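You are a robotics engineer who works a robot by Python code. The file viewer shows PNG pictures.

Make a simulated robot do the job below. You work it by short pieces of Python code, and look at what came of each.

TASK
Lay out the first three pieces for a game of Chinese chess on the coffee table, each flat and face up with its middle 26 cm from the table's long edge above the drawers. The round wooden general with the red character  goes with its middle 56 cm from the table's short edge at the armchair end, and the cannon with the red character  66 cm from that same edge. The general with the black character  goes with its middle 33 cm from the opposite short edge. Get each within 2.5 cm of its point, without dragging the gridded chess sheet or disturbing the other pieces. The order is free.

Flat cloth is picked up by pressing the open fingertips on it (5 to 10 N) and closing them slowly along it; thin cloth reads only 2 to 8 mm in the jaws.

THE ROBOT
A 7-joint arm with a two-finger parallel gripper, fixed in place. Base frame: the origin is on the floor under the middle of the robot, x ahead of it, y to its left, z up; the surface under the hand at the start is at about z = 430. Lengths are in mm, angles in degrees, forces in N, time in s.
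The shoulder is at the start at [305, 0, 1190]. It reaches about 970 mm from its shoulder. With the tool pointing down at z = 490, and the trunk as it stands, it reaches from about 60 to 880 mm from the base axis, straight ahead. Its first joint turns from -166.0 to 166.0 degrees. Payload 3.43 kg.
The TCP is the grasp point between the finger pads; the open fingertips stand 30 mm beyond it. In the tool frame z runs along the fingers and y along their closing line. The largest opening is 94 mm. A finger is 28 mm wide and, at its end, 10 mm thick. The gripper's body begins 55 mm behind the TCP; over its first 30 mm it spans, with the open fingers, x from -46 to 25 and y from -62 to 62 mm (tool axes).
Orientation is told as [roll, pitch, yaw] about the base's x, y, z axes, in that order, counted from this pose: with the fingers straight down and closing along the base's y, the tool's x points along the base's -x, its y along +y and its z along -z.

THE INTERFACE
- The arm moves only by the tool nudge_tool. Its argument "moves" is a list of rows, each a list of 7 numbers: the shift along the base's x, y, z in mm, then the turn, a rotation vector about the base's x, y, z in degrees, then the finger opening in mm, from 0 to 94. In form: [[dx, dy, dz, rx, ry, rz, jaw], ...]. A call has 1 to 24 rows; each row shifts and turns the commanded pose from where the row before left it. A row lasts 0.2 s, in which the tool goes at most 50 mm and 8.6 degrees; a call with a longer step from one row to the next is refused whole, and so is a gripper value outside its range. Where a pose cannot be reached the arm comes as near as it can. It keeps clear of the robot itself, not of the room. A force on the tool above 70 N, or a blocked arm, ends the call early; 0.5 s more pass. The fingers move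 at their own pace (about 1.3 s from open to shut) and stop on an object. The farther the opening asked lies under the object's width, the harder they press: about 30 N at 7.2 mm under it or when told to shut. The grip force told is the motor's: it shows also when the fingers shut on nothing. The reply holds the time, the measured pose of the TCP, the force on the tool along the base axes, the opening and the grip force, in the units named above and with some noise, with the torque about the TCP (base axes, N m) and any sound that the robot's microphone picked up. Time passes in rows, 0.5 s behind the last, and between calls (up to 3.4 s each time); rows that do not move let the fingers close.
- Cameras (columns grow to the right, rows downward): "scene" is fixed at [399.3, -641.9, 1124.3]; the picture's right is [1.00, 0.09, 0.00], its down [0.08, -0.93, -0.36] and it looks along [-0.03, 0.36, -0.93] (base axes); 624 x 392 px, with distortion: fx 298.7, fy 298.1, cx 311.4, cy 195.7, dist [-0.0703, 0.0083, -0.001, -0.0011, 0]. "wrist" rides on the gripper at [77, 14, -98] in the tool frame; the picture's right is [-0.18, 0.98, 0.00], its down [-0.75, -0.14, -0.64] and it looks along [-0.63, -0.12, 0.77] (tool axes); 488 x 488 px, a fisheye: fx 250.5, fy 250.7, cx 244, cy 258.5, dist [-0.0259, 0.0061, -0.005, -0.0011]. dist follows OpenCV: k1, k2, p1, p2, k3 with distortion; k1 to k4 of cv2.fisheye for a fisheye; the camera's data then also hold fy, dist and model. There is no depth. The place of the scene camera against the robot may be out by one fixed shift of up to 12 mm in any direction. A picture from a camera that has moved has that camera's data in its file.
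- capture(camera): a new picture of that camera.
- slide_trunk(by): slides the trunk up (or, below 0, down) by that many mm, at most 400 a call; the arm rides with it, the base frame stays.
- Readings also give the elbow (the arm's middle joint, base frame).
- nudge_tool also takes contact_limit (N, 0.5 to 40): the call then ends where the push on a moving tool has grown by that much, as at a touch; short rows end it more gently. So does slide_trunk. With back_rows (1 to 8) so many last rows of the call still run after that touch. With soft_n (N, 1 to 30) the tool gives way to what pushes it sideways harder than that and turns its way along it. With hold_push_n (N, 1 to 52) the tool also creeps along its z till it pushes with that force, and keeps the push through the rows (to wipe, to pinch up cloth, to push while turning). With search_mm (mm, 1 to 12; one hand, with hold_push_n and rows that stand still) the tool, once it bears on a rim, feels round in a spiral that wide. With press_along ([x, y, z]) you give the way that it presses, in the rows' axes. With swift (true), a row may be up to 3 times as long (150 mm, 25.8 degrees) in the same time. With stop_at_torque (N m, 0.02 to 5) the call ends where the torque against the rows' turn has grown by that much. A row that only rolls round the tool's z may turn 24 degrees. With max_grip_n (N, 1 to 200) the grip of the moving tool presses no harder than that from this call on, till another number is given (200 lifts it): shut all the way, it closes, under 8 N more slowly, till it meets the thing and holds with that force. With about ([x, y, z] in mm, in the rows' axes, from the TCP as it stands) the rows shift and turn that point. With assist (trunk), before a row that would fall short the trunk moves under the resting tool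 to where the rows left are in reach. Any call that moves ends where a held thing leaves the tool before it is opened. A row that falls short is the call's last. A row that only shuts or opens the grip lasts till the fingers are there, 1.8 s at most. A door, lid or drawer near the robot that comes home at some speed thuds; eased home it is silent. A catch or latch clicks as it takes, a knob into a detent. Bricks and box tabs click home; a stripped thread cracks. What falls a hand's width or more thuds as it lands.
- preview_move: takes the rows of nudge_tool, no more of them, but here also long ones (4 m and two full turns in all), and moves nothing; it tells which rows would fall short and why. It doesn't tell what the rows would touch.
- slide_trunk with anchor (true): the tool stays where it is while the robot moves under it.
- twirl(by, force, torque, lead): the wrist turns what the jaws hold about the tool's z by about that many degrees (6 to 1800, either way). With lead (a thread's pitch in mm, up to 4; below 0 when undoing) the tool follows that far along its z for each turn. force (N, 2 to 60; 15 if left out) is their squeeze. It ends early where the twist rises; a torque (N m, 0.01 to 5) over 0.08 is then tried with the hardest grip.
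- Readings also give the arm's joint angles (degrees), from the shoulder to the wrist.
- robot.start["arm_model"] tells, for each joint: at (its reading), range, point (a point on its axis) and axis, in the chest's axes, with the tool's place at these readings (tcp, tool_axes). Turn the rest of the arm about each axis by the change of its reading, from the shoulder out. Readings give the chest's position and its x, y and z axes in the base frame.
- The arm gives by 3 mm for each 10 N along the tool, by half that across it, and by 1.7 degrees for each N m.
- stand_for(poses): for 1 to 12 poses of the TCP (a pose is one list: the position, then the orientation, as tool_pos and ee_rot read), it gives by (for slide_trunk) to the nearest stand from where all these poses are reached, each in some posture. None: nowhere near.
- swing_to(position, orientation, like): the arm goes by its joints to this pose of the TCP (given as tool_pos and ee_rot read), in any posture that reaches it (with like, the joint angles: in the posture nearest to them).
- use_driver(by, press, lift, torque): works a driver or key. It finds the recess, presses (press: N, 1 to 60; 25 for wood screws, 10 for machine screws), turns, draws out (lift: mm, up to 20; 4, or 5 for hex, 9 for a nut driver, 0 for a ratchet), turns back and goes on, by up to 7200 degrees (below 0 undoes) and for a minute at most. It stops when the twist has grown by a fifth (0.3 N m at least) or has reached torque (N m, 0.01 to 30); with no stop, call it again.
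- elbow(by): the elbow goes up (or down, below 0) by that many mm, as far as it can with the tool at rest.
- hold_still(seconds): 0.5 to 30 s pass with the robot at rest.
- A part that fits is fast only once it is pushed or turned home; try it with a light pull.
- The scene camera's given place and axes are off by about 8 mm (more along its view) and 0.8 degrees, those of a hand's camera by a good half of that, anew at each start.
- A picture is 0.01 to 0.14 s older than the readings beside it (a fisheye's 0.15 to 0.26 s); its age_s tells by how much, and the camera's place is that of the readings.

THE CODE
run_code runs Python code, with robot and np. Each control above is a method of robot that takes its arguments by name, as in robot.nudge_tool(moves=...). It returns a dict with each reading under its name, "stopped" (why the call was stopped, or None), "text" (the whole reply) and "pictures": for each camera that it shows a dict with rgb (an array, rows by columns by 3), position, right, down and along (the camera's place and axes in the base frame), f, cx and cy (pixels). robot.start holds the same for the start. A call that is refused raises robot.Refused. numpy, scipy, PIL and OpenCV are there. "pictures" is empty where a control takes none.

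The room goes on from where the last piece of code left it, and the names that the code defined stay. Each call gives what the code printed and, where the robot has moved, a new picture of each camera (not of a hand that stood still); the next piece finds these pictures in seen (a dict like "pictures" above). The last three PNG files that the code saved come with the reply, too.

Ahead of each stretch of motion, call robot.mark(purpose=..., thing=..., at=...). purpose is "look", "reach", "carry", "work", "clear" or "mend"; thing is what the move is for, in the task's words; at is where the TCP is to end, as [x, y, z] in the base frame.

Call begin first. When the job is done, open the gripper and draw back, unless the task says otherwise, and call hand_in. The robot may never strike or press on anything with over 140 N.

Request:
begin()

```text
The code runs in /workdir/runs/start0.
time_s: 0.0
tool_pos: [172.5, -471.6, 720.9]
ee_rot: [0.1, 0.1, 0.0]
contact_force: [-1.0, 0.7, 1.1]
torque: [0.01, -0.01, 0.02]
finger_gap: 94.1
grasp_force: 0.2
joint angles: [103.9, 16.1, 2.3, 98.6, -0.7, -114.7, -106.4]
elbow: [268.5, -144.7, 814.6]
trunk travel left (down, up): [-305.0, 185.0]
chest position: [306.6, 0.3, 1189.3]
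chest axes: [[1.0, 0.0002, -0.0009], [-0.0002, 1.0, 0.0005], [0.0009, -0.0005, 1.0]]
at 0 s; pictures: scene, wrist
```

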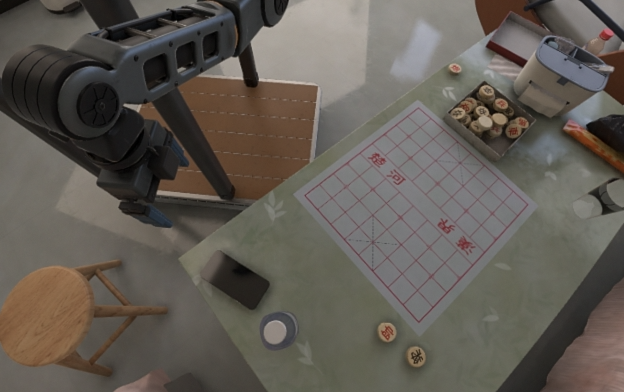

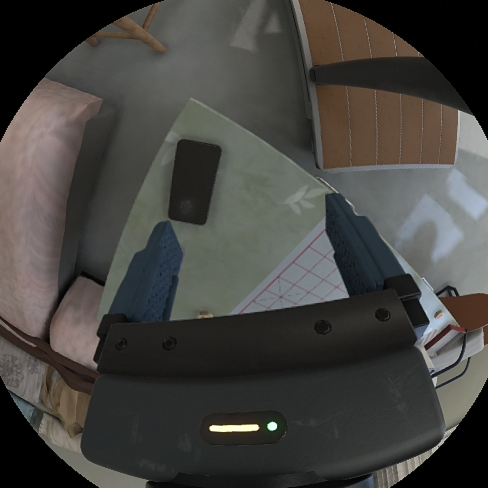

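```python
from PIL import Image
import cv2
print(robot.start.keys())
for k,v in robot.start['pictures'].items():
    print(k,{a:b for a,b in v.items() if a!='rgb'})
print(robot.start['arm_model'])
s=robot.start['pictures']['scene']['rgb']; w=robot.start['pictures']['wrist']['rgb']
Image.fromarray(s).resize((1872,1176),Image.BICUBIC).save('s.png')
Image.fromarray(w).resize((1464,1464),Image.BICUBIC).save('w.png')
```

```text
dict_keys(['stopped', 'text', 'time_s', 'tool_pos', 'ee_rot', 'contact_force', 'torque', 'finger_gap', 'grasp_force', 'joint angles', 'elbow', 'trunk travel left (down, up)', 'chest position', 'chest axes', 'pictures', 'arm_model'])
scene {'position': array([ 399.3, -641.9, 1124.3]), 'right': array([0.996 , 0.0896, 0.    ]), 'down': array([ 0.0835, -0.9277, -0.3638]), 'along': array([-0.0326,  0.3623, -0.9315]), 'f': 298.7, 'cx': 311.4, 'cy': 195.7, 'fy': 298.1, 'dist': array([-0.0703,  0.0083, -0.001 , -0.0011,  0.    ]), 'model': 'radial', 'age_s': 0.022}
wrist {'position': array([  95.2, -457.8,  819.2]), 'right': array([0.1842, 0.9829, 0.0022]), 'down': array([ 0.7551, -0.143 ,  0.6399]), 'along': array([ 0.6292, -0.1162, -0.7685]), 'f': 250.5, 'cx': 244.0, 'cy': 258.5, 'fy': 250.7, 'dist': array([-0.0259,  0.0061, -0.005 , -0.0011]), 'model': 'fisheye', 'age_s': 0.22}
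{'at': [103.89, 16.13, 2.3, 98.62, -0.7, -114.72, -106.41], 'range': [[-164.0, 164.0], [-84.0, 124.0], [-147.0, 147.0], [2.0, 147.0], [-164.0, 164.0], [-115.0, 115.0], [-172.0, 172.0]], 'point': [[-1.2, 0.7, 101.1], [-1.1, 0.6, 1.1], [-9.0, -32.0, -114.9], [-38.1, -144.2, -374.9], [-71.6, -259.5, -362.5], [-134.0, -471.1, -260.9], [-133.9, -471.2, -330.9]], 'axis': [[0.0009, -0.0005, -1.0], [-0.9707, 0.2401, -0.001], [-0.0658, -0.2701, -0.9606], [-0.9607, 0.2773, -0.0122], [-0.2568, -0.8711, 0.4186], [-0.9593, 0.2823, -0.001], [0.0009, -0.0006, -1.0]], 'slides': [False, False, False, False, False, False, False], 'tcp': [-133.8, -471.3, -465.9], 'tool_axes': [[-1.0, -0.0002, -0.0009], [-0.0002, 1.0, -0.0006], [0.0009, -0.0006, -1.0]]}
at 0 s; pictures: s.png, w.png
```

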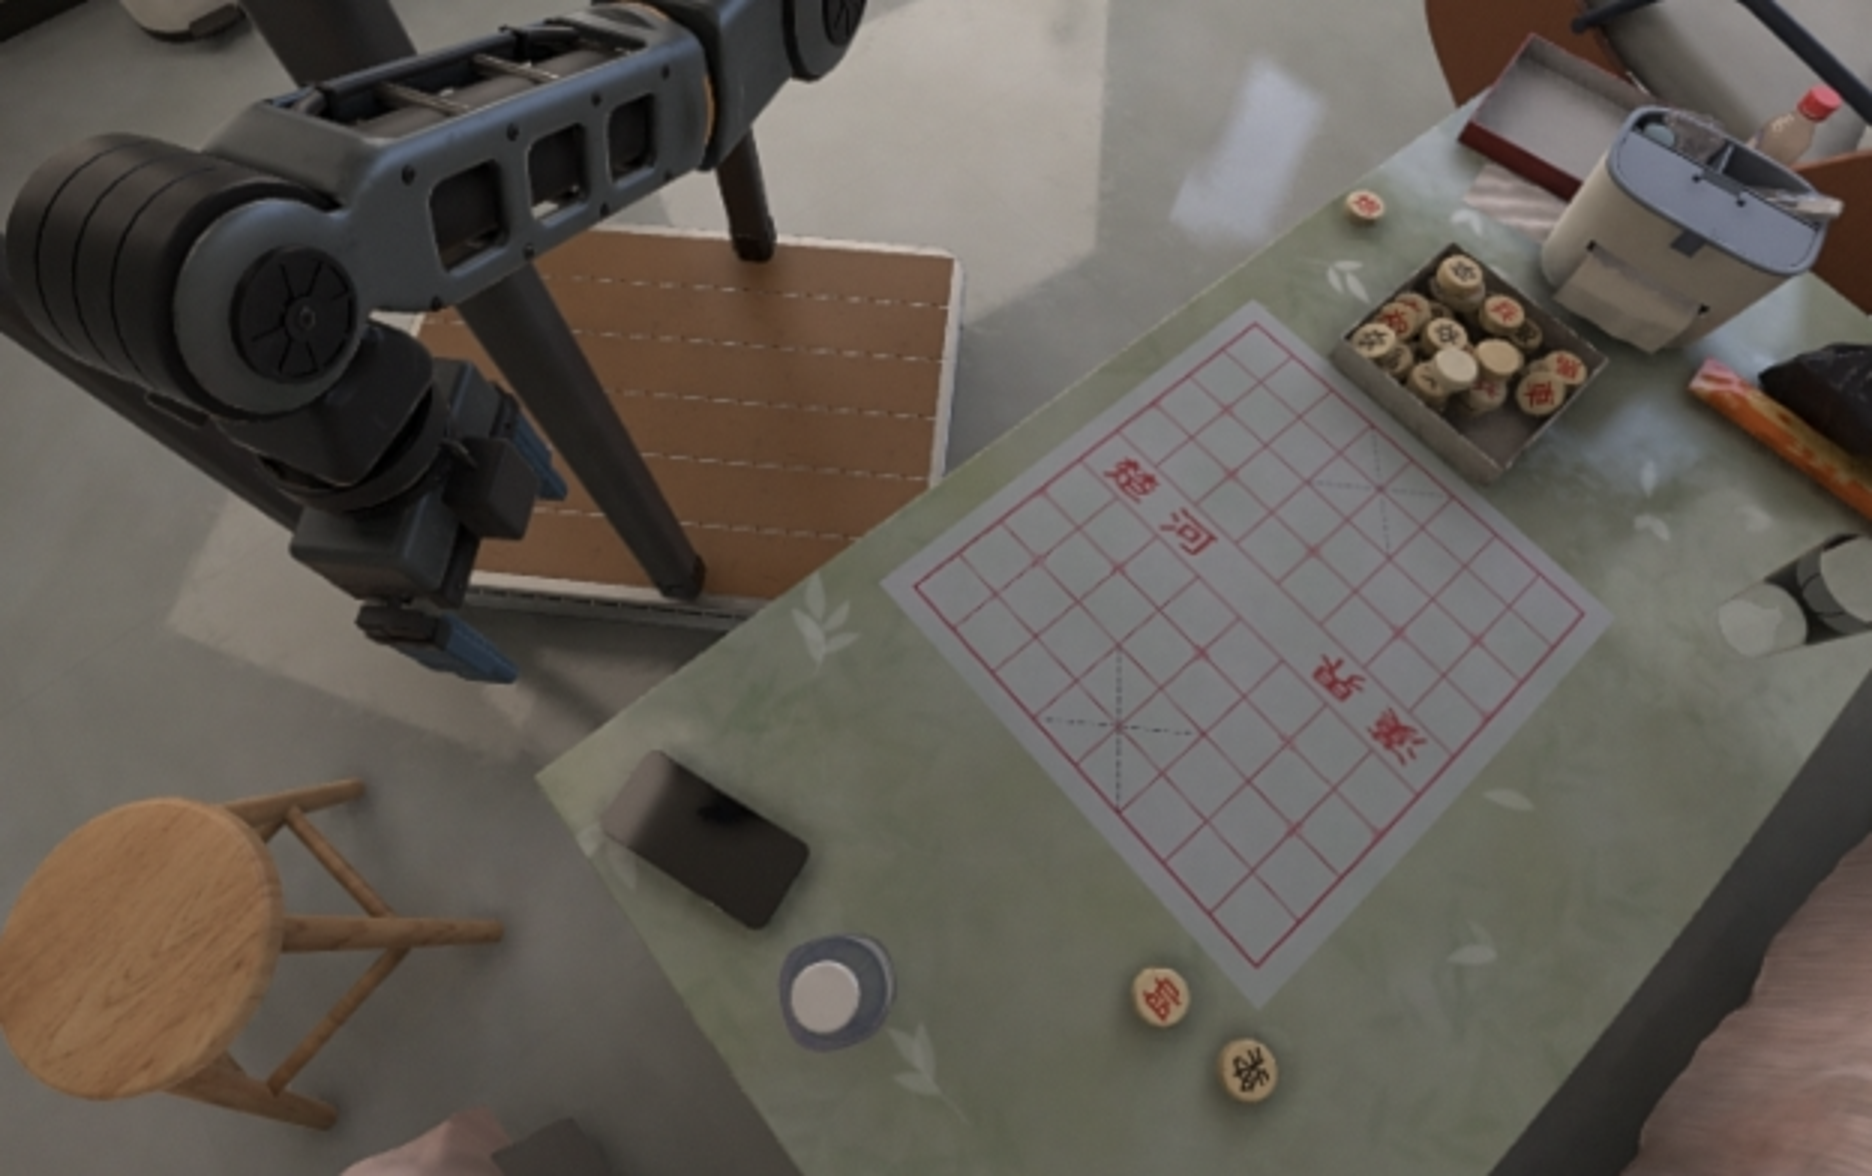

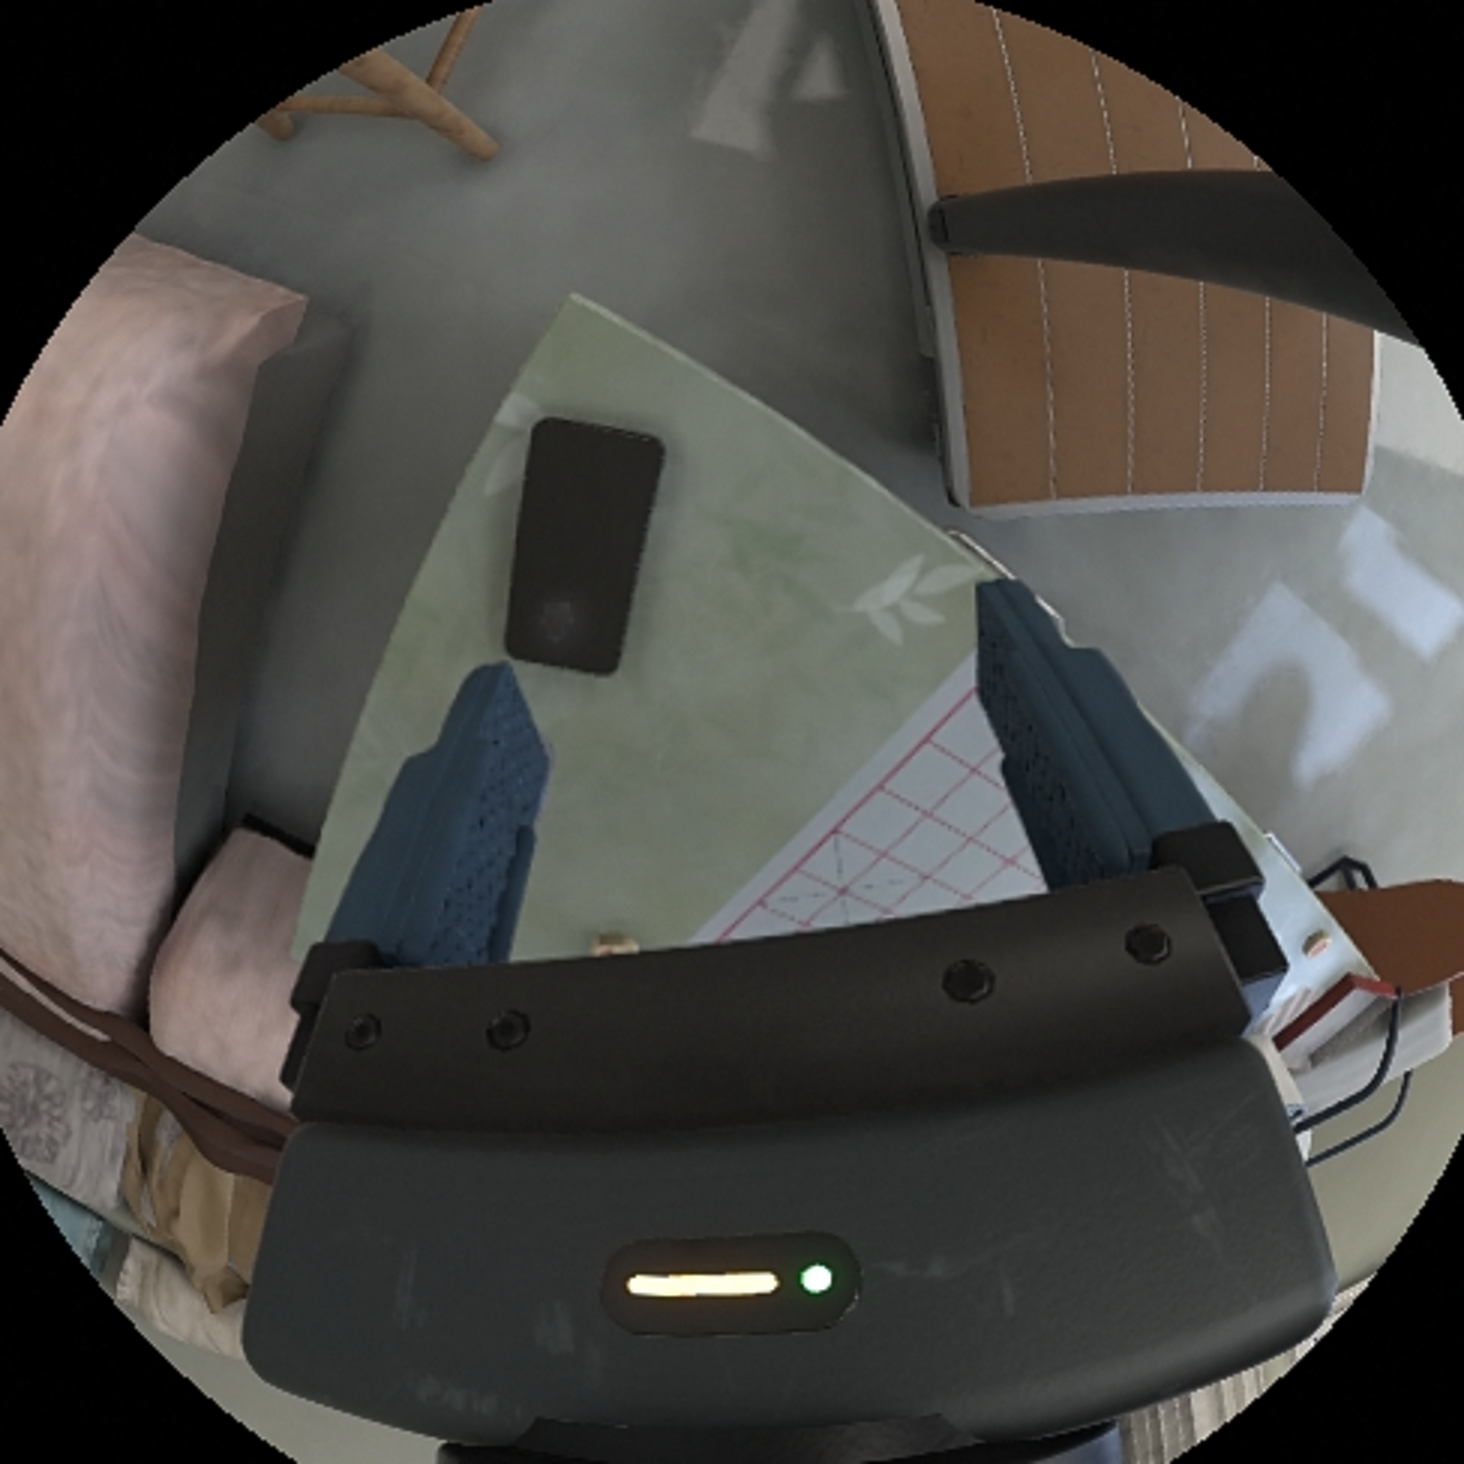

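```python
def Kof(c): return np.array([[c['f'],0,c['cx']],[0,c['fy'],c['cy']],[0,0,1.]])
def Rof(c): return np.array([c['right'],c['down'],c['along']]).T
def ray(c,uv):
    uv=np.array(uv,float).reshape(-1,1,2)
    if c['model']=='fisheye':
        m=(uv[:,0]-[c['cx'],c['cy']])/[c['f'],c['fy']]
        td=np.linalg.norm(m,axis=1); t=td.copy(); k=c['dist']
        for _ in range(30):
            t=td/(1+k[0]*t**2+k[1]*t**4+k[2]*t**6+k[3]*t**8)
        d=np.c_[m/np.maximum(td,1e-9)[:,None]*np.sin(t)[:,None],np.cos(t)]
    else:
        n=cv2.undistortPointsIter(uv,Kof(c),np.array(c['dist']),None,None,(3,50,1e-9))[:,0]
        d=np.c_[n,np.ones(len(n))]
    d=d@Rof(c).T
    return d/np.linalg.norm(d,axis=1)[:,None]
def onz(c,uv,z):
    d=ray(c,uv); p=np.array(c['position'])
    return p+d*((z-p[2])/d[:,2])[:,None]
def proj(c,P):
    P=np.array(P,float).reshape(-1,3)
    q=(P-c['position'])@Rof(c)
    if c['model']=='fisheye':
        r=np.hypot(q[:,0],q[:,1]); t=np.arctan2(r,q[:,2]); k=c['dist']
        td=t*(1+k[0]*t**2+k[1]*t**4+k[2]*t**6+k[3]*t**8)
        m=q[:,:2]/np.maximum(r,1e-9)[:,None]*td[:,None]
        m[t>1.35]=99
    else:
        x=q[:,0]/q[:,2]; y=q[:,1]/q[:,2]; k1,k2,p1,p2,k3=c['dist']; r2=x*x+y*y
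        f=1+k1*r2+k2*r2**2+k3*r2**3
        m=np.c_[x*f+2*p1*x*y+p2*(r2+2*x*x), y*f+p1*(r2+2*y*y)+2*p2*x*y]
    return m*[c['f'],c['fy']]+[c['cx'],c['cy']]
np.set_printoptions(precision=1,suppress=True)
r=robot.capture(camera='scene'); print(r.keys()); print(r['text'])
S0=robot.start['pictures']['scene']; W0=robot.start['pictures']['wrist']
def up(p): return (np.array(p,float)+0.5)/3-0.5
for n,p,z in [('corner',(535,775),430),('long1',(945,478),430),('long2',(1480,95),430),('short',(803,1174),430),('far long',(1497,1174),430),('far long2',(1870,680),430),('farshort',(1815,272),430),('farshort2',(1870,315),430),
  ('redG',(1160,996),445),('blackG',(1249,1071),445),('cannon',(1365,205),445),('sheet',(880,583),430),('sheet',(1253,299),430),('sheet',(1614,620),430),('sheet',(1260,1008),430),('bottle',(825,997),550)]:
    print(n,onz(S0,up(p),z))
for n,p,z in [('corner',(573,292),430),('long1',(940,527),430),('long2',(1370,970),430),('short',(300,920),430),('short',(430,550),430),('redG',(614,942),440),('cannon',(1317,941),440)]:
    print('w',n,onz(W0,up(p),z))
```

```text
dict_keys(['stopped', 'text', 'taken', 'pictures'])
taken
corner [[  78.  -556.4  430. ]]
long1 [[ 374.3 -267.9  430. ]]
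long2 [[934.6 278.7 430. ]]
short [[ 324.2 -807.1  430. ]]
far long [[ 804.6 -774.4  430. ]]
far long2 [[1190.2 -385.6  430. ]]
farshort [[1273.4   69.7  430. ]]
farshort2 [[1321.2   19.8  430. ]]
redG [[ 560.8 -670.9  445. ]]
blackG [[ 623.6 -715.5  445. ]]
cannon [[772.2  76.7 445. ]]
sheet [[ 328.8 -371.4  430. ]]
sheet [[655.3 -44.  430. ]]
sheet [[ 957.1 -349.5  430. ]]
sheet [[ 637.  -674.6  430. ]]
bottle [[ 337.7 -683.8  550. ]]
w corner [[  93.5 -537.   430. ]]
w long1 [[ 257.4 -369.8  430. ]]
w long2 [[927.1 296.6 430. ]]
w short [[ 512.  -955.3  430. ]]
w short [[ 212.8 -658.2  430. ]]
w redG [[ 562.9 -645.2  440. ]]
w cannon [[774.4 102.9 440. ]]
at 0 s; pictures: none, as the robot has not moved
```

```python
def avg(cam,n=8):
    ims=[];
    for i in range(n):
        c=robot.capture(camera=cam)['pictures'][cam]; ims.append(c['rgb'].astype(np.float32))
    c=dict(c); c['rgb']=np.mean(ims,0); c['sd']=np.std(ims,0).mean()
    return c
SA=avg('scene'); WA=avg('wrist'); print(SA['sd'],WA['sd'],WA['position'],WA['along'])
def rect(c,x0,x1,y0,y1,z,s=1.0):
    xs=np.arange(x0,x1,1/s); ys=np.arange(y1,y0,-1/s)
    X,Y=np.meshgrid(xs,ys); uv=proj(c,np.c_[X.ravel(),Y.ravel(),np.full(X.size,z)]).astype(np.float32)
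    return cv2.remap(np.float32(c['rgb']),uv[:,0].reshape(X.shape),uv[:,1].reshape(X.shape),cv2.INTER_CUBIC)
def sv(a,n,g=1.0): Image.fromarray(np.uint8(np.clip(a*g,0,255))).save(n)
def crop(c,u0,v0,u1,v1,s): return cv2.resize(np.float32(c['rgb'])[v0:v1,u0:u1],None,fx=s,fy=s,interpolation=cv2.INTER_CUBIC)
sv(rect(SA,0,1500,-1100,400,430),'a.png',1.4)
sv(rect(WA,0,1500,-1100,400,430),'b.png',1.2)
sv(np.hstack([crop(SA,370,315,435,375,10),crop(SA,435,40,495,100,10)]),'c.png',1.4)
```

```text
0.696569 3.4899619 [  95.2 -457.8  819.2] [ 0.6 -0.1 -0.8]
at 0 s; pictures: a.png, b.png, c.png
```

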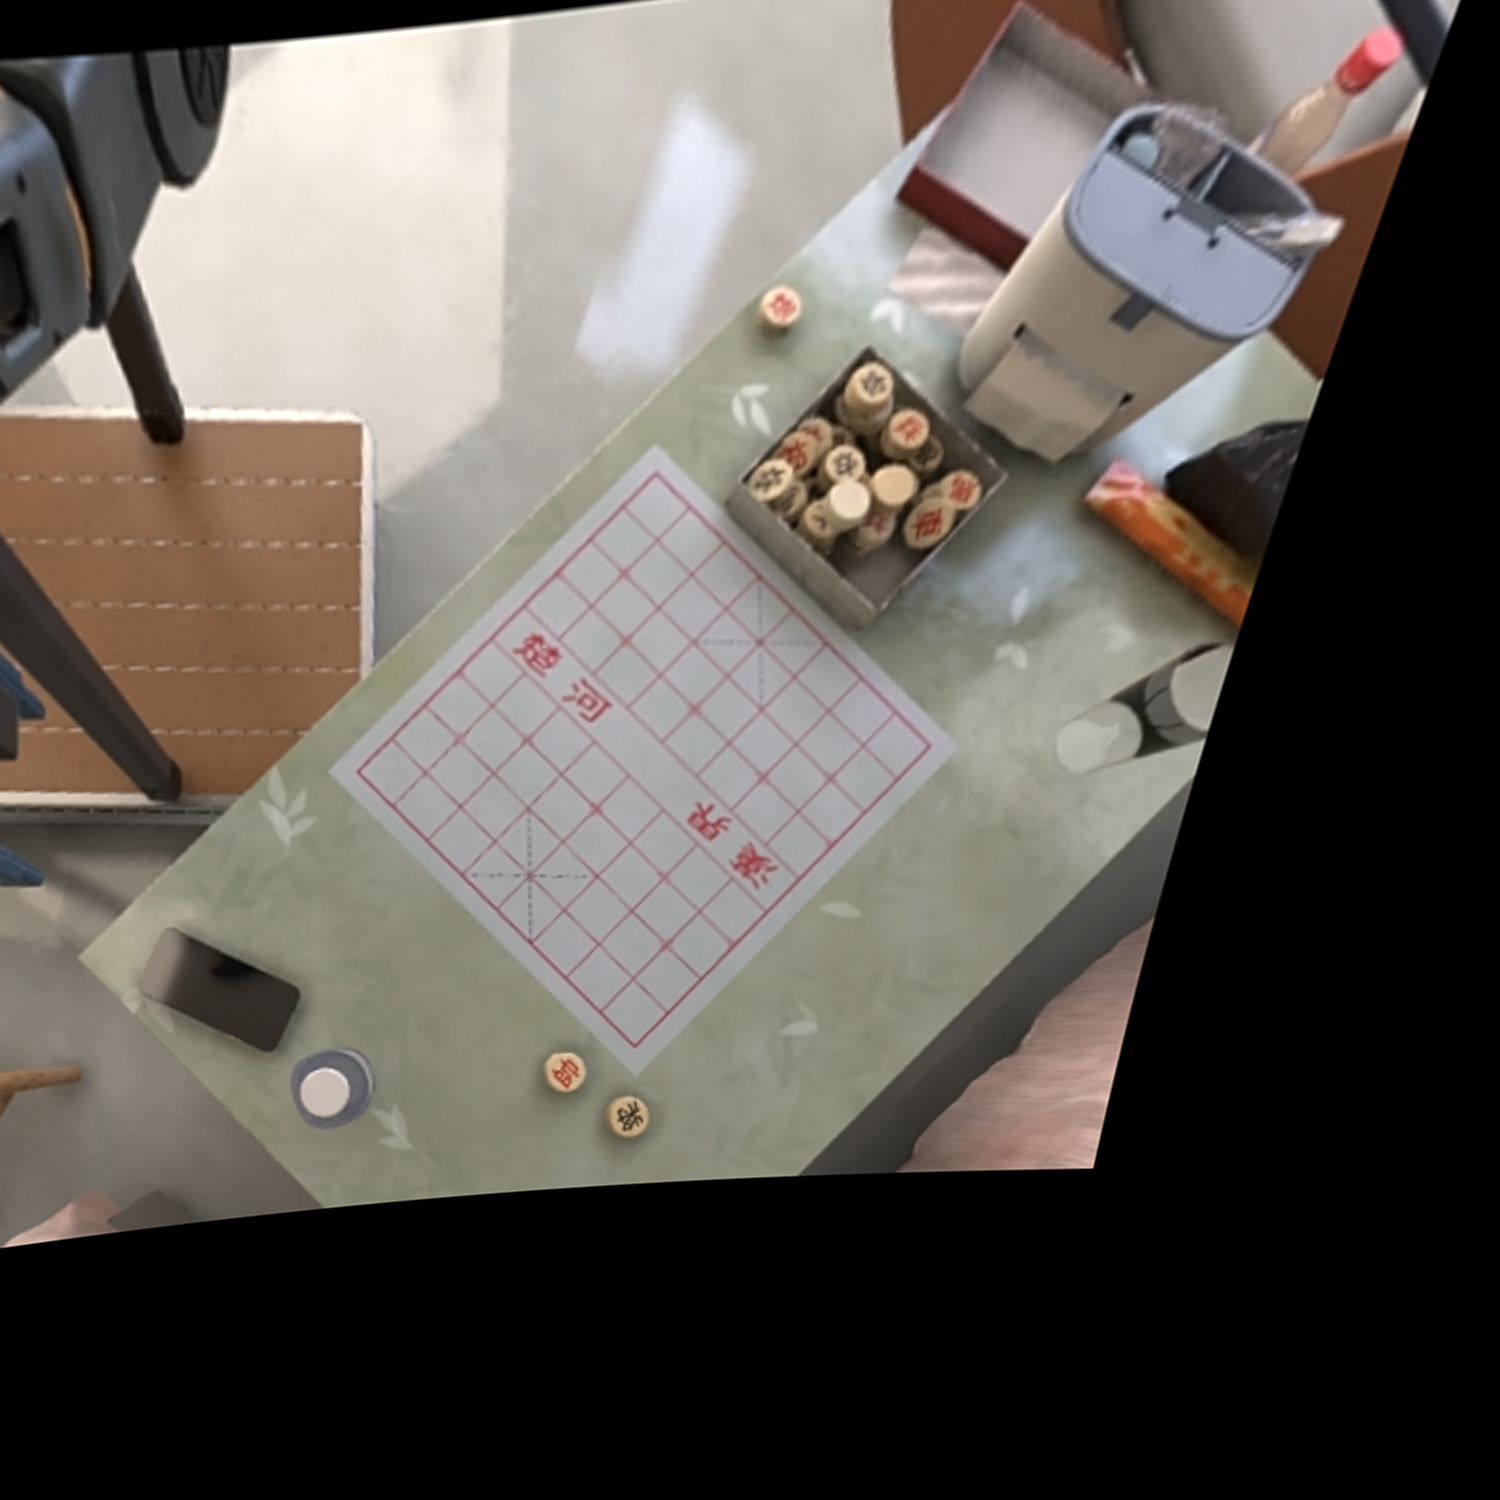

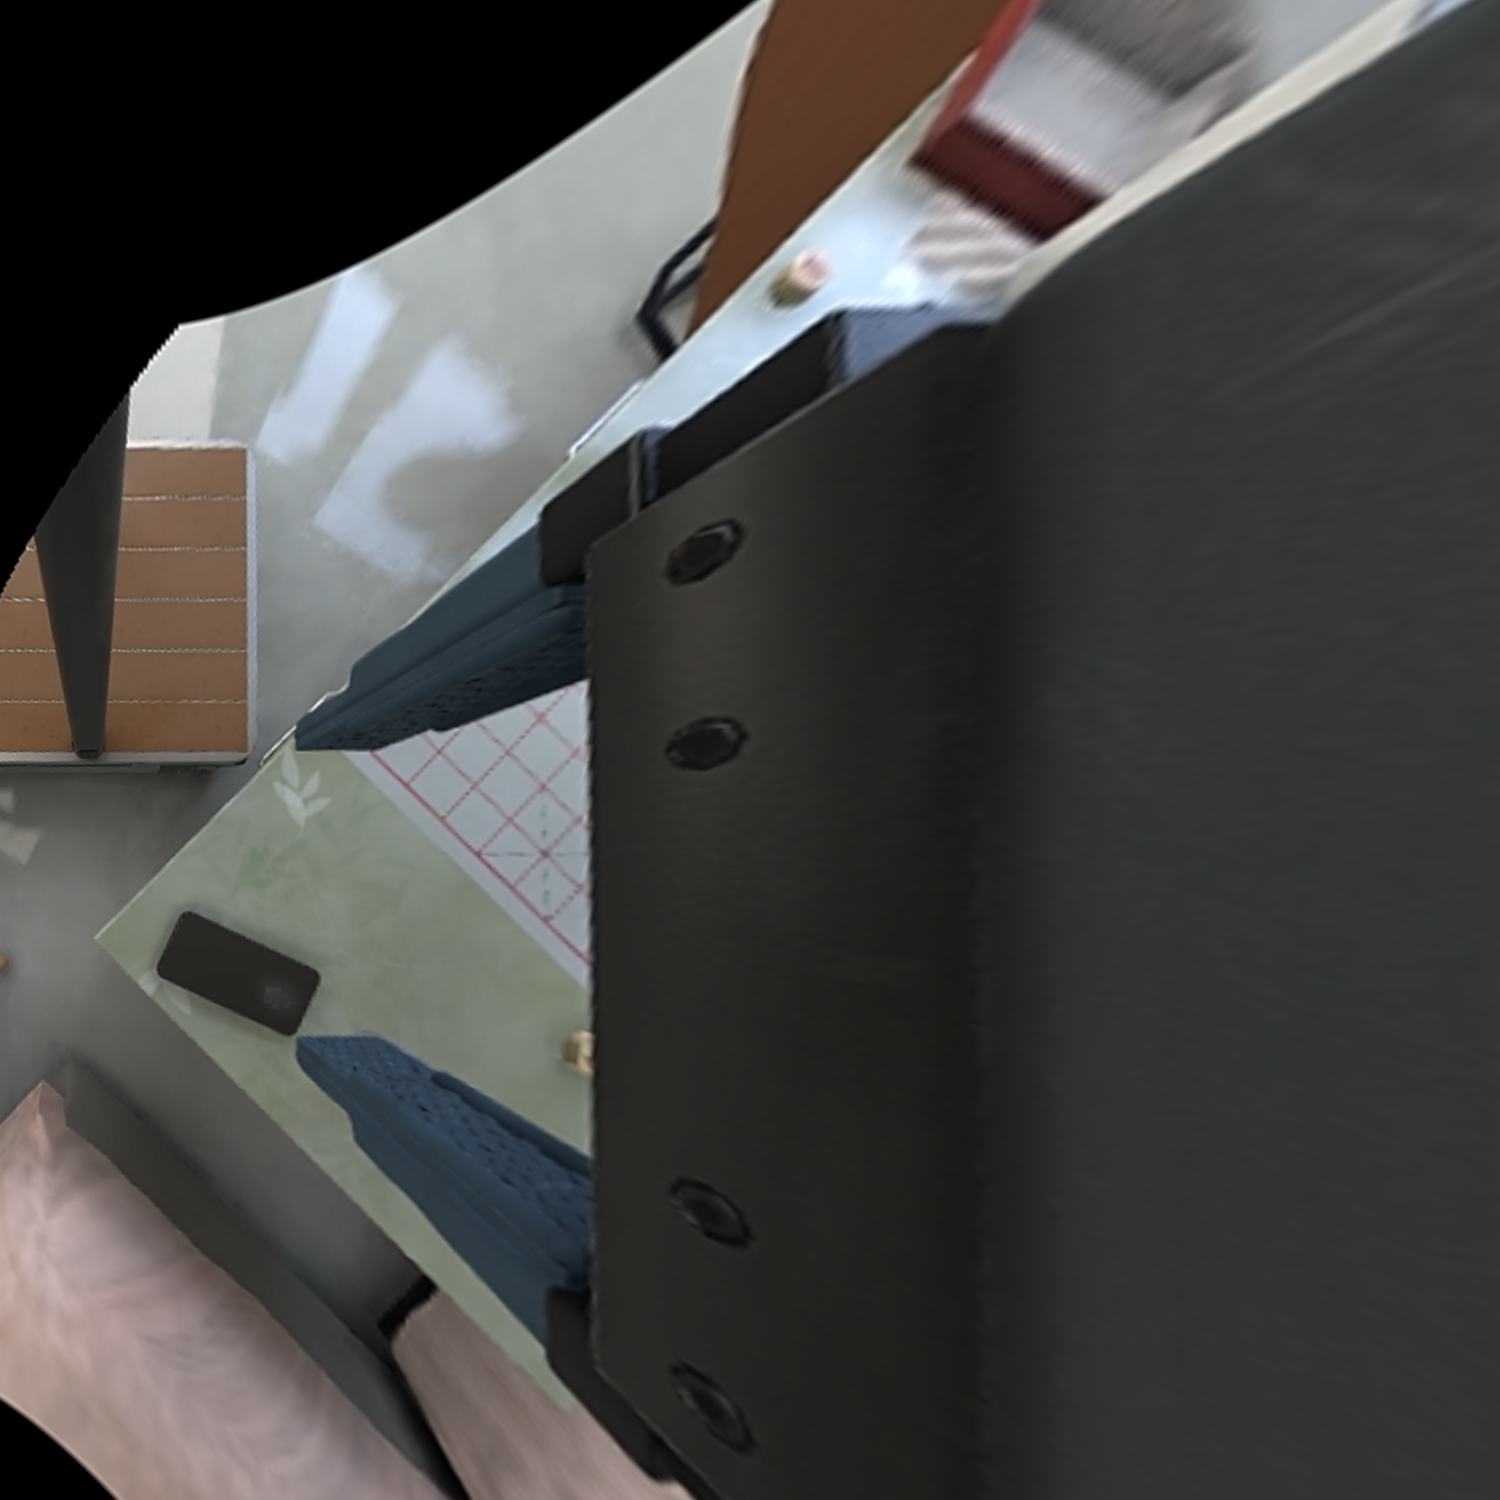

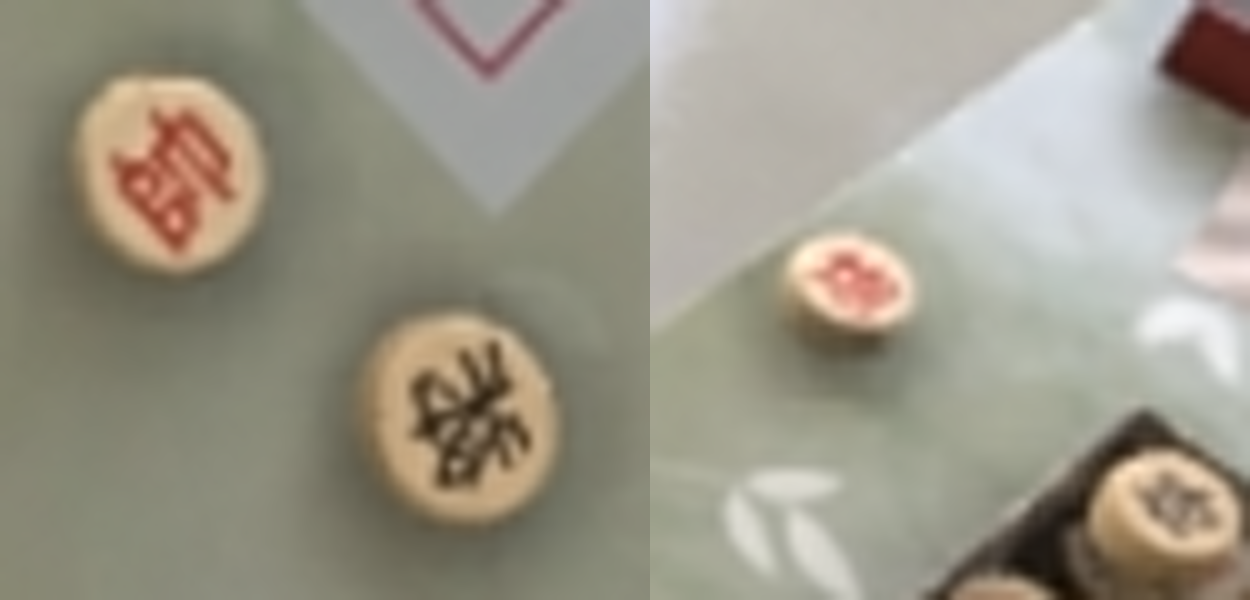

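```python
poses=[[575,-650,463,0,0,0],[800,-205,463,0,0,44],[638,-695,463,0,0,0],[510,-490,463,0,0,0],[785,105,463,0,0,44],[728,-275,463,0,0,44],[575,-650,580,0,0,0],[638,-695,560,0,0,0],[785,105,580,0,0,44]]
print(robot.stand_for(poses=poses))
for p in poses: print(p,robot.stand_for(poses=[p])['text'])
print(robot.preview_move(moves=[[330,-130,-120,0,0,0,60],[73,-48,-138,0,0,0,60]])['text'])
```

```text
{'stopped': None, 'text': 'by: None', 'by': None, 'pictures': {}}
[575, -650, 463, 0, 0, 0] by: None
[800, -205, 463, 0, 0, 44] by: -300.0
[638, -695, 463, 0, 0, 0] by: None
[510, -490, 463, 0, 0, 0] by: -300.0
[785, 105, 463, 0, 0, 44] by: -200.0
[728, -275, 463, 0, 0, 44] by: -200.0
[575, -650, 580, 0, 0, 0] by: -300.0
[638, -695, 560, 0, 0, 0] by: None
[785, 105, 580, 0, 0, 44] by: -100.0
would fall short: row 2 (row 2: the arm is stretched; short by 134.0 mm and 0.0 degrees; the last pose is in reach with the trunk moved by -250.0 mm; with assist the robot looks for a place from which the rows are in reach)
at 0 s; pictures: scene, wrist
```

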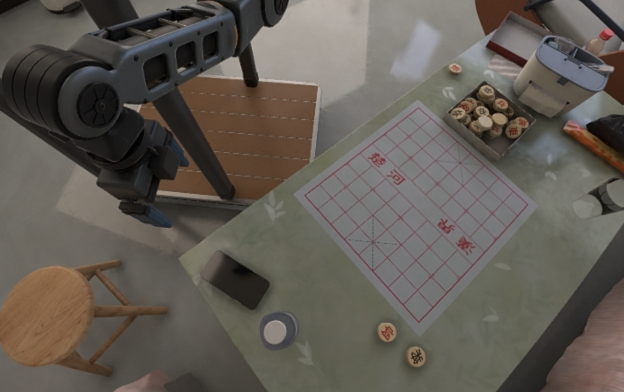

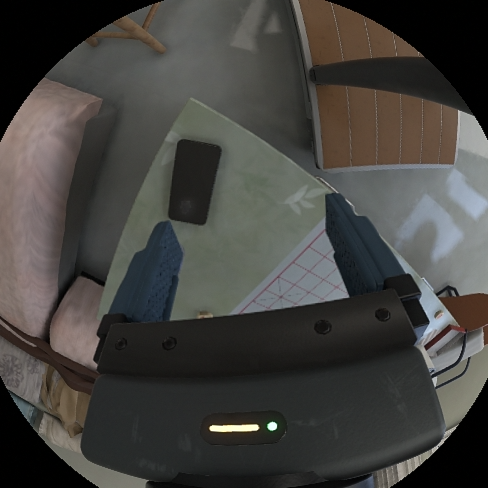

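```python
from scipy.optimize import least_squares
from scipy.ndimage import map_coordinates, gaussian_filter1d
def samp(c,P,img=None):
    uv=proj(c,P); im=np.float32(c['rgb']) if img is None else img
    return np.stack([map_coordinates(im[...,k],[uv[:,1],uv[:,0]],order=1,mode='constant',cval=np.nan) for k in range(3)],1)
def edgepts(c,A,B,z=430,n=30,w=12,kind='edge'):
    A=np.array(A,float);B=np.array(B,float); d=(B-A)/np.linalg.norm(B-A); nn=np.array([-d[1],d[0]]); out=[]
    ts=np.arange(-w,w+.01,0.25)
    for s in np.linspace(0,1,n):
        p=A+(B-A)*s
        v=np.mean([samp(c,np.c_[p+a*d+ts[:,None]*nn,np.full(len(ts),z)]) for a in (-3,-1.5,0,1.5,3)],0)
        if np.isnan(v).any(): continue
        if kind=='edge':
            g=np.linalg.norm(gaussian_filter1d(v,5,axis=0,order=1,mode='nearest'),axis=1)
        else:
            g=gaussian_filter1d(v[:,0]-1.5*v[:,1],4,mode='nearest')
        i=np.argmax(g)
        if i<3 or i>len(ts)-4: continue
        out.append(np.r_[p+ts[i]*nn,z])
    return np.array(out)
E={'long':np.vstack([edgepts(SA,(90,-545),(225,-413),n=10),edgepts(SA,(250,-389),(350,-291),n=8),edgepts(SA,(400,-243),(740,89),n=20),edgepts(SA,(800,147),(935,279),n=8)]),
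   'short':edgepts(SA,(90,-568),(315,-798),n=20,w=7),
   'back':edgepts(SA,(815,-764),(1180,-396),n=25),
   'far':edgepts(SA,(1278,64),(1308,32),n=6,w=14)}
vis=cv2.resize(np.float32(SA['rgb']),None,fx=3,fy=3,interpolation=cv2.INTER_CUBIC)*1.3
Epx={}
for k,P in E.items():
    m=P[:,:2].mean(0); vt=np.linalg.svd(P[:,:2]-m)[2]
    print(k,len(P),m,np.degrees(np.arctan(vt[0,1]/vt[0,0])),(P[:,:2]-m)@vt[1])
    Epx[k]=proj(SA,P)
    for q in Epx[k]: cv2.circle(vis,tuple(np.int32((q+.5)*3)),2,(0,0,255),-1)
# grid lines
C=np.array([[358,400-772],[657,400-473],[931,400-746],[635,400-1047]],np.float32)
H=cv2.getPerspectiveTransform(np.float32([[0,0],[9,0],[9,8],[0,8]]),C)
g2=lambda i,j: cv2.perspectiveTransform(np.float32([[[i,j]]]),H)[0,0]
G={}
for i in range(10):
    G[('r',i)]=edgepts(SA,g2(i,.5),g2(i,7.5),n=8,w=8,kind='line')
for j in range(9):
    G[('c',j)]=np.vstack([edgepts(SA,g2(.5,j),g2(3.5,j),n=4,w=8,kind='line'),edgepts(SA,g2(5.5,j),g2(8.5,j),n=4,w=8,kind='line')])
Gpx={k:proj(SA,P) for k,P in G.items()}
for k in Gpx:
    for q in Gpx[k]: cv2.circle(vis,tuple(np.int32((q+.5)*3)),2,(0,255,0),-1)
sv(vis,'a.png')
```

```text
long 46 [ 484.6 -159.1] 44.25668007638365 [-0.3 -0.5 -0.4  0.6  0.6  0.7  0.5  0.2  0.5  0.1  0.1  0.1  0.4  0.5
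  2.   0.8  0.9  1.2  1.2  1.2  1.3  2.   1.8 -2.9 -1.9 -1.9 -2.1 -2.8
 -2.3 -2.  -2.7 -2.5 -2.4 -1.9 -1.1 -0.6 -1.1 -0.3  1.4  1.2  1.2  1.8
  1.6  2.1  1.7  2. ]
short 20 [ 202.3 -683.2] -45.683657506393764 [-0.3 -0.3  0.2 -0.8  0.5  0.2  0.   0.5  0.8  0.1  0.1  0.1 -0.4 -0.4
  0.4 -0.3 -0.3 -0.1 -0.1  0.2]
back 23 [ 994.3 -576.8] 45.29741486884697 [-0.2 -0.4 -0.1 -0.1 -0.1  0.2  0.2 -0.  -0.   0.   0.3  0.1  0.1  0.1
  0.6  0.4  0.2  0.2 -0.  -0.2 -0.2 -0.4 -0.4]
far 6 [1291.4   46.5] -46.19448652022887 [-0.  -0.1  0.2  0.  -0.1  0. ]
at 0 s; pictures: a.png
```

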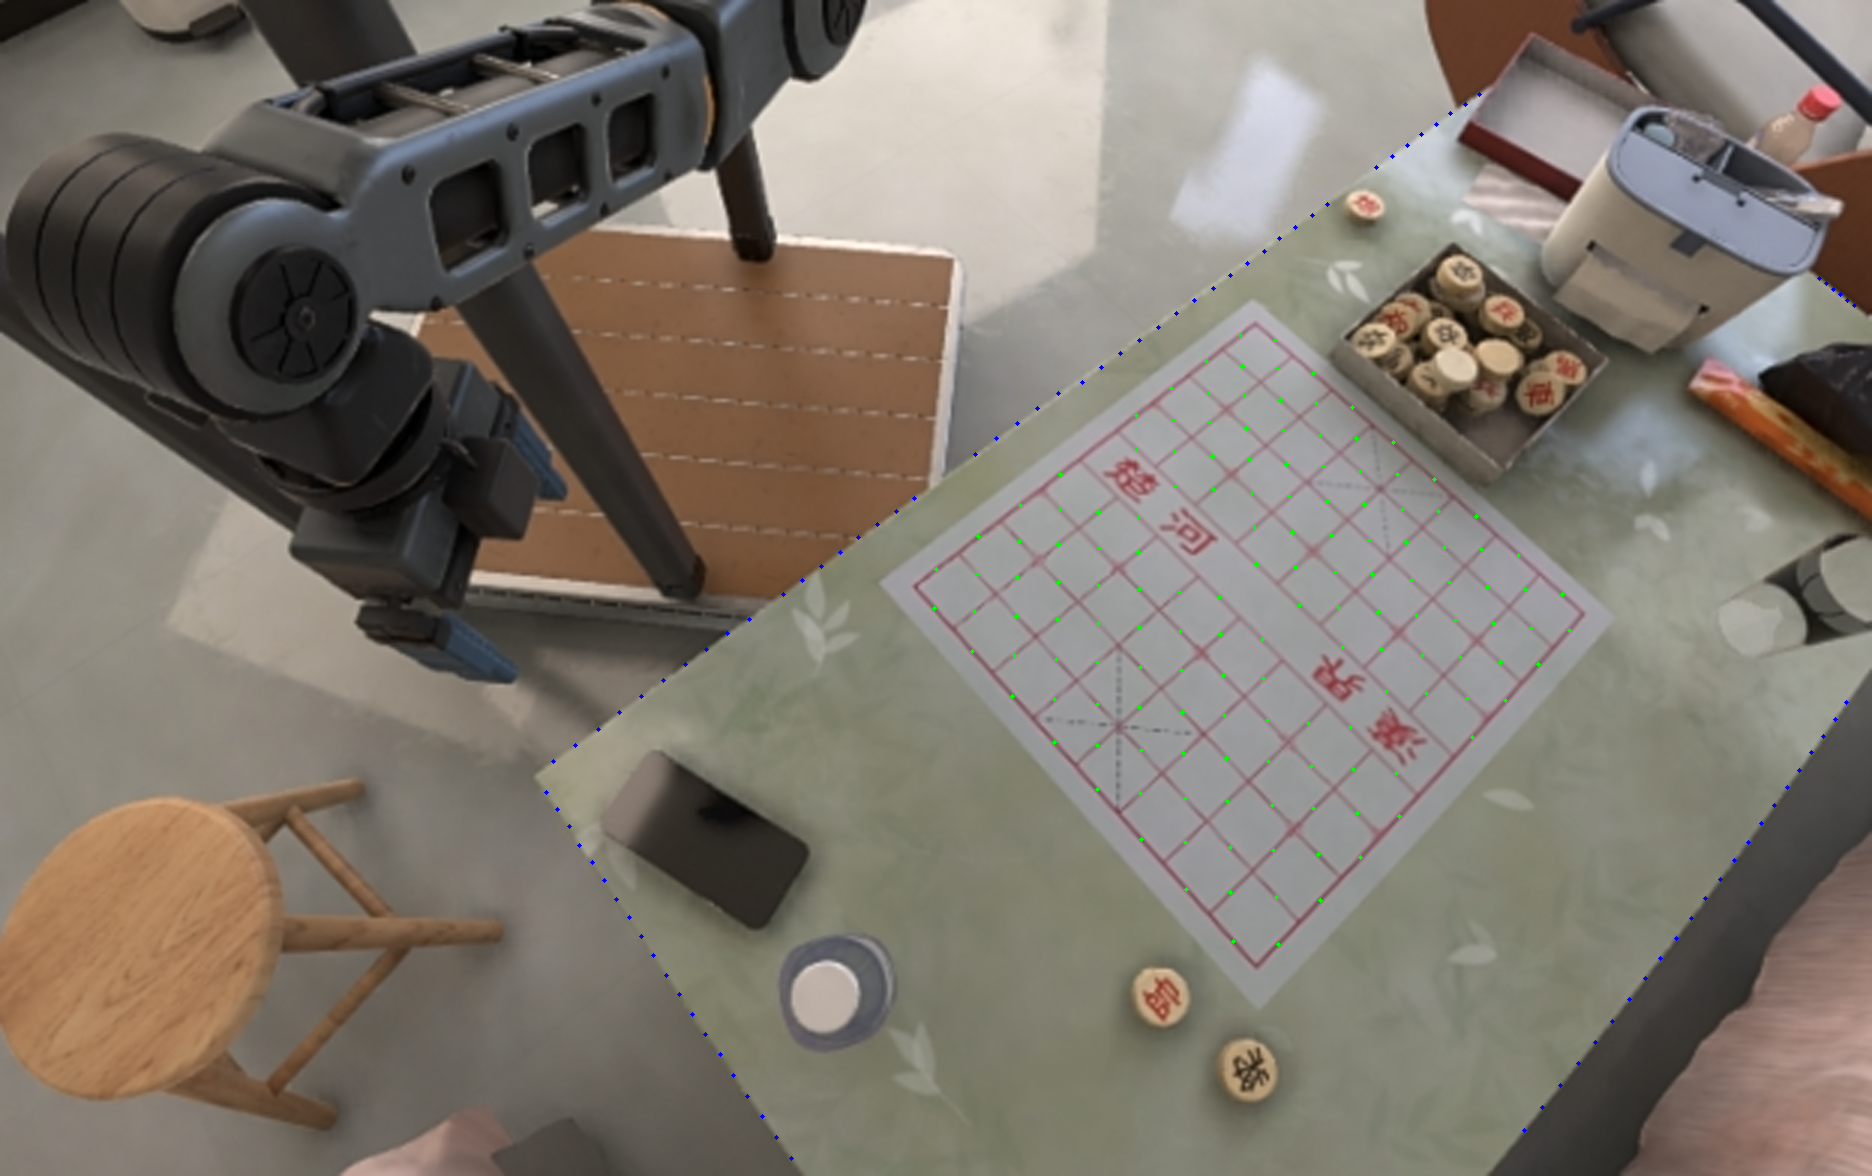

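```python
from scipy.spatial.transform import Rotation as Rot
def adj(c,rv,dp):
    c=dict(c); R=Rot.from_rotvec(np.radians(rv)).as_matrix()@Rof(c)
    c['right'],c['down'],c['along']=R.T; c['position']=np.array(c['position'])+dp; return c
def uvof(P,o,a):
    a=np.radians(a); d=np.atleast_2d(P)[:,:2]-o
    return np.c_[d@[np.cos(a),np.sin(a)],d@[np.sin(a),-np.cos(a)]]
def xyof(uv,o,a):
    a=np.radians(a); uv=np.atleast_2d(uv)
    return o+uv[:,:1]*[np.cos(a),np.sin(a)]+uv[:,1:]*[np.sin(a),-np.cos(a)]
def res(x):
    c=adj(SA,[x[0],x[1],0],[0,0,0]); r=[]
    for k,(ax,val) in dict(long=(1,0),short=(0,0),back=(1,x[6]),far=(0,x[5])).items():
        r.append((uvof(onz(c,Epx[k],430),x[2:4],x[4])[:,ax]-val)/(2 if k=='long' else 1))
    for (t,i),p in Gpx.items():
        q=uvof(onz(c,p,430),x[7:9],x[9])
        r.append(q[:,0]-i*x[10] if t=='r' else q[:,1]-i*x[11])
    return np.concatenate(r)
f=least_squares(res,[0,0,78,-556,44.3,1300,660,358,-372,45,46,48],loss='soft_l1')
np.set_printoptions(precision=2,suppress=True)
print(f.x,np.std(f.fun)); x=f.x
for ij in [(0,4),(9,4),(7,4),(0,0),(9,0)]:
    print(ij,uvof(xyof([ij[0]*x[10],ij[1]*x[11]],x[7:9],x[9]),x[2:4],x[4]))
c=adj(SA,[x[0],x[1],0],[0,0,0])
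for n,p,z in [('redG',(1161,996),448),('blackG',(1250,1071),448),('cannon',(1365,205),448)]: print(n,onz(c,up(p),z))
AM=robot.start['arm_model']
pts=np.array(AM['point']); axs=np.array(AM['axis']); axs/=np.linalg.norm(axs,axis=1)[:,None]; q0=np.array(AM['at']); rng=np.array(AM['range'])
def fk(q,chest):
    R=np.eye(3); t=np.zeros(3); J=[]
    for i in range(7):
        J.append(R@pts[i]+t)
        Ri=Rot.from_rotvec(axs[i]*np.radians(q[i]-q0[i])).as_matrix()
        t=R@(pts[i]-Ri@pts[i])+t; R=R@Ri
    return R@np.array(AM['tcp'])+t+chest, R@np.array(AM['tool_axes']).T, np.array(J)+chest
print(np.linalg.norm(pts[3]-pts[1]),np.linalg.norm(pts[5]-pts[3]),np.linalg.norm(AM['tcp']-pts[5]))
```

```text
[   0.62   -0.81   88.14 -549.15   44.66 1320.46  663.17  366.8  -362.89
   45.28   47.75   49.02] 0.4498884091585397
(0, 4) [[331.26 259.45]]
(9, 4) [[760.99 254.8 ]]
(7, 4) [[665.49 255.83]]
(0, 0) [[329.13  63.38]]
(9, 0) [[758.87  58.73]]
redG [[ 570.9  -663.49  448.  ]]
blackG [[ 633.72 -708.    448.  ]]
cannon [[787.6   95.11 448.  ]]
404.6134451547551 359.24423447008866 205.00019512185835
at 0 s; pictures: none, as the robot has not moved
```

```python
from scipy.interpolate import CubicSpline, PchipInterpolator
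ST=dict(robot.start); LOG=[]
def Re(e): return Rot.from_euler('xyz',e,degrees=True)
def rows_to(way,e=None,jaw=None,vmax=42,wmax=7.5,nmin=3,p0=None,e0=None,j0=None,rot_span=(0,1),jaw_span=None):
    p0=np.array(ST['tool_pos'] if p0 is None else p0,float); e0=ST['ee_rot'] if e0 is None else e0
    P=np.vstack([p0,np.atleast_2d(way)]).astype(float)
    d=np.r_[0,np.cumsum(np.maximum(np.linalg.norm(np.diff(P,axis=0),axis=1),1e-3))]
    sp=PchipInterpolator(d/d[-1],P,axis=0)
    rv=np.zeros(3) if e is None else (Re(e)*Re(e0).inv()).as_rotvec(degrees=True)
    for n in range(nmin,60):
        t=(np.arange(n)+.5)/n; v=np.minimum(1,np.minimum(t,1-t)/0.25); s=np.r_[0,np.cumsum(v)]/v.sum()
        dp=np.diff(sp(s),axis=0); sr=np.clip((s-rot_span[0])/(rot_span[1]-rot_span[0]),0,1); dr=np.diff(sr)[:,None]*rv
        if np.linalg.norm(dp,axis=1).max()<=vmax and np.linalg.norm(dr,axis=1).max()<=wmax: break
    return [[*map(float,dp[i]),*map(float,dr[i]),float(jaw)] for i in range(n)]
def do(r):
    global ST
    ST=r; LOG.append(r); print(r['text']); return r
def toolz(e): return Re(e).apply([0,0,-1.])
eB=[0,-18,-64]
rows=rows_to([[618,-662,825]],eB,64); print(len(rows))
print(robot.preview_move(moves=rows)['text'])
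print(robot.preview_move(moves=rows+[[16,-30,-62,0,0,0,64]])['text'])
print(robot.preview_move(moves=rows+[[22,-42,-62,0,0,0,64]])['text'])
print(robot.preview_move(moves=[[403,-182,42,0,0,0,64]])['text'])
print(robot.preview_move(moves=[[408,-194,42,0,0,0,64]])['text'])
```

```text
16
every row is in reach
every row is in reach
every row is in reach
every row is in reach
every row is in reach
at 0 s; pictures: scene, wrist
```

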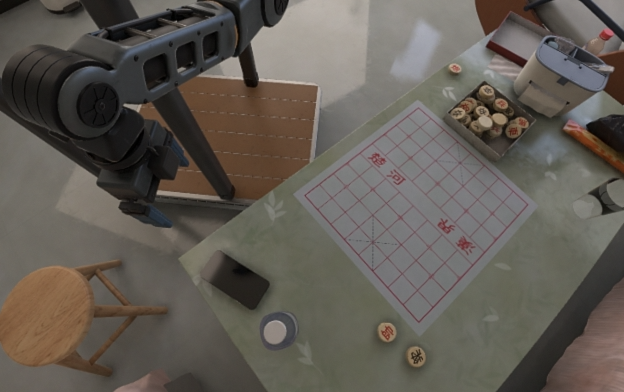

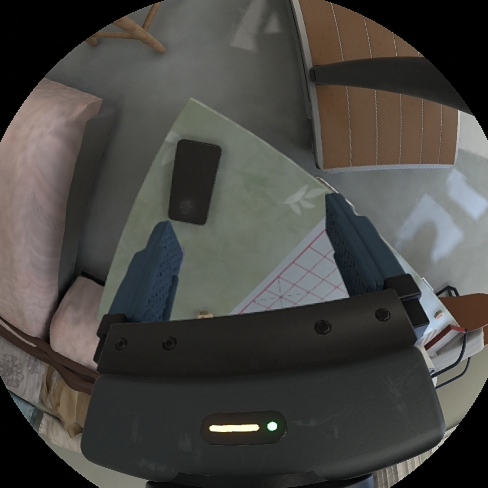

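```python
robot.mark(purpose='reach',thing='general with the black character',at=[634,-692,462])
do(robot.nudge_tool(moves=rows_to([[620,-666,825]],eB,64)))
W1=avg('wrist'); S1=avg('scene',4); P1=dict(ST)
sv(crop(W1,0,0,488,488,3),'w.png',1.2); sv(crop(S1,0,0,624,392,3),'s.png',1.3)
```

```text
time_s: 4.7
tool_pos: [622.4, -665.9, 827.7]
ee_rot: [-0.2, -17.9, -64.0]
contact_force: [0.0, -0.6, -0.4]
torque: [-0.03, -0.01, 0.02]
finger_gap: 64.2
grasp_force: 0.0
joint angles: [68.1, 47.4, -7.1, 61.7, 4.6, -90.7, 2.3]
elbow: [428.3, -295.5, 949.3]
joints allow a turn about the tool's z of: [190.0, -200.0]
trunk travel left (down, up): [-305.0, 185.0]
chest position: [306.9, -1.2, 1189.2]
chest axes: [[1.0, 0.0, -0.0013], [0.0, 1.0, 0.0009], [0.0013, -0.0009, 1.0]]
at 5 s; pictures: scene, wrist, w.png, s.png
```

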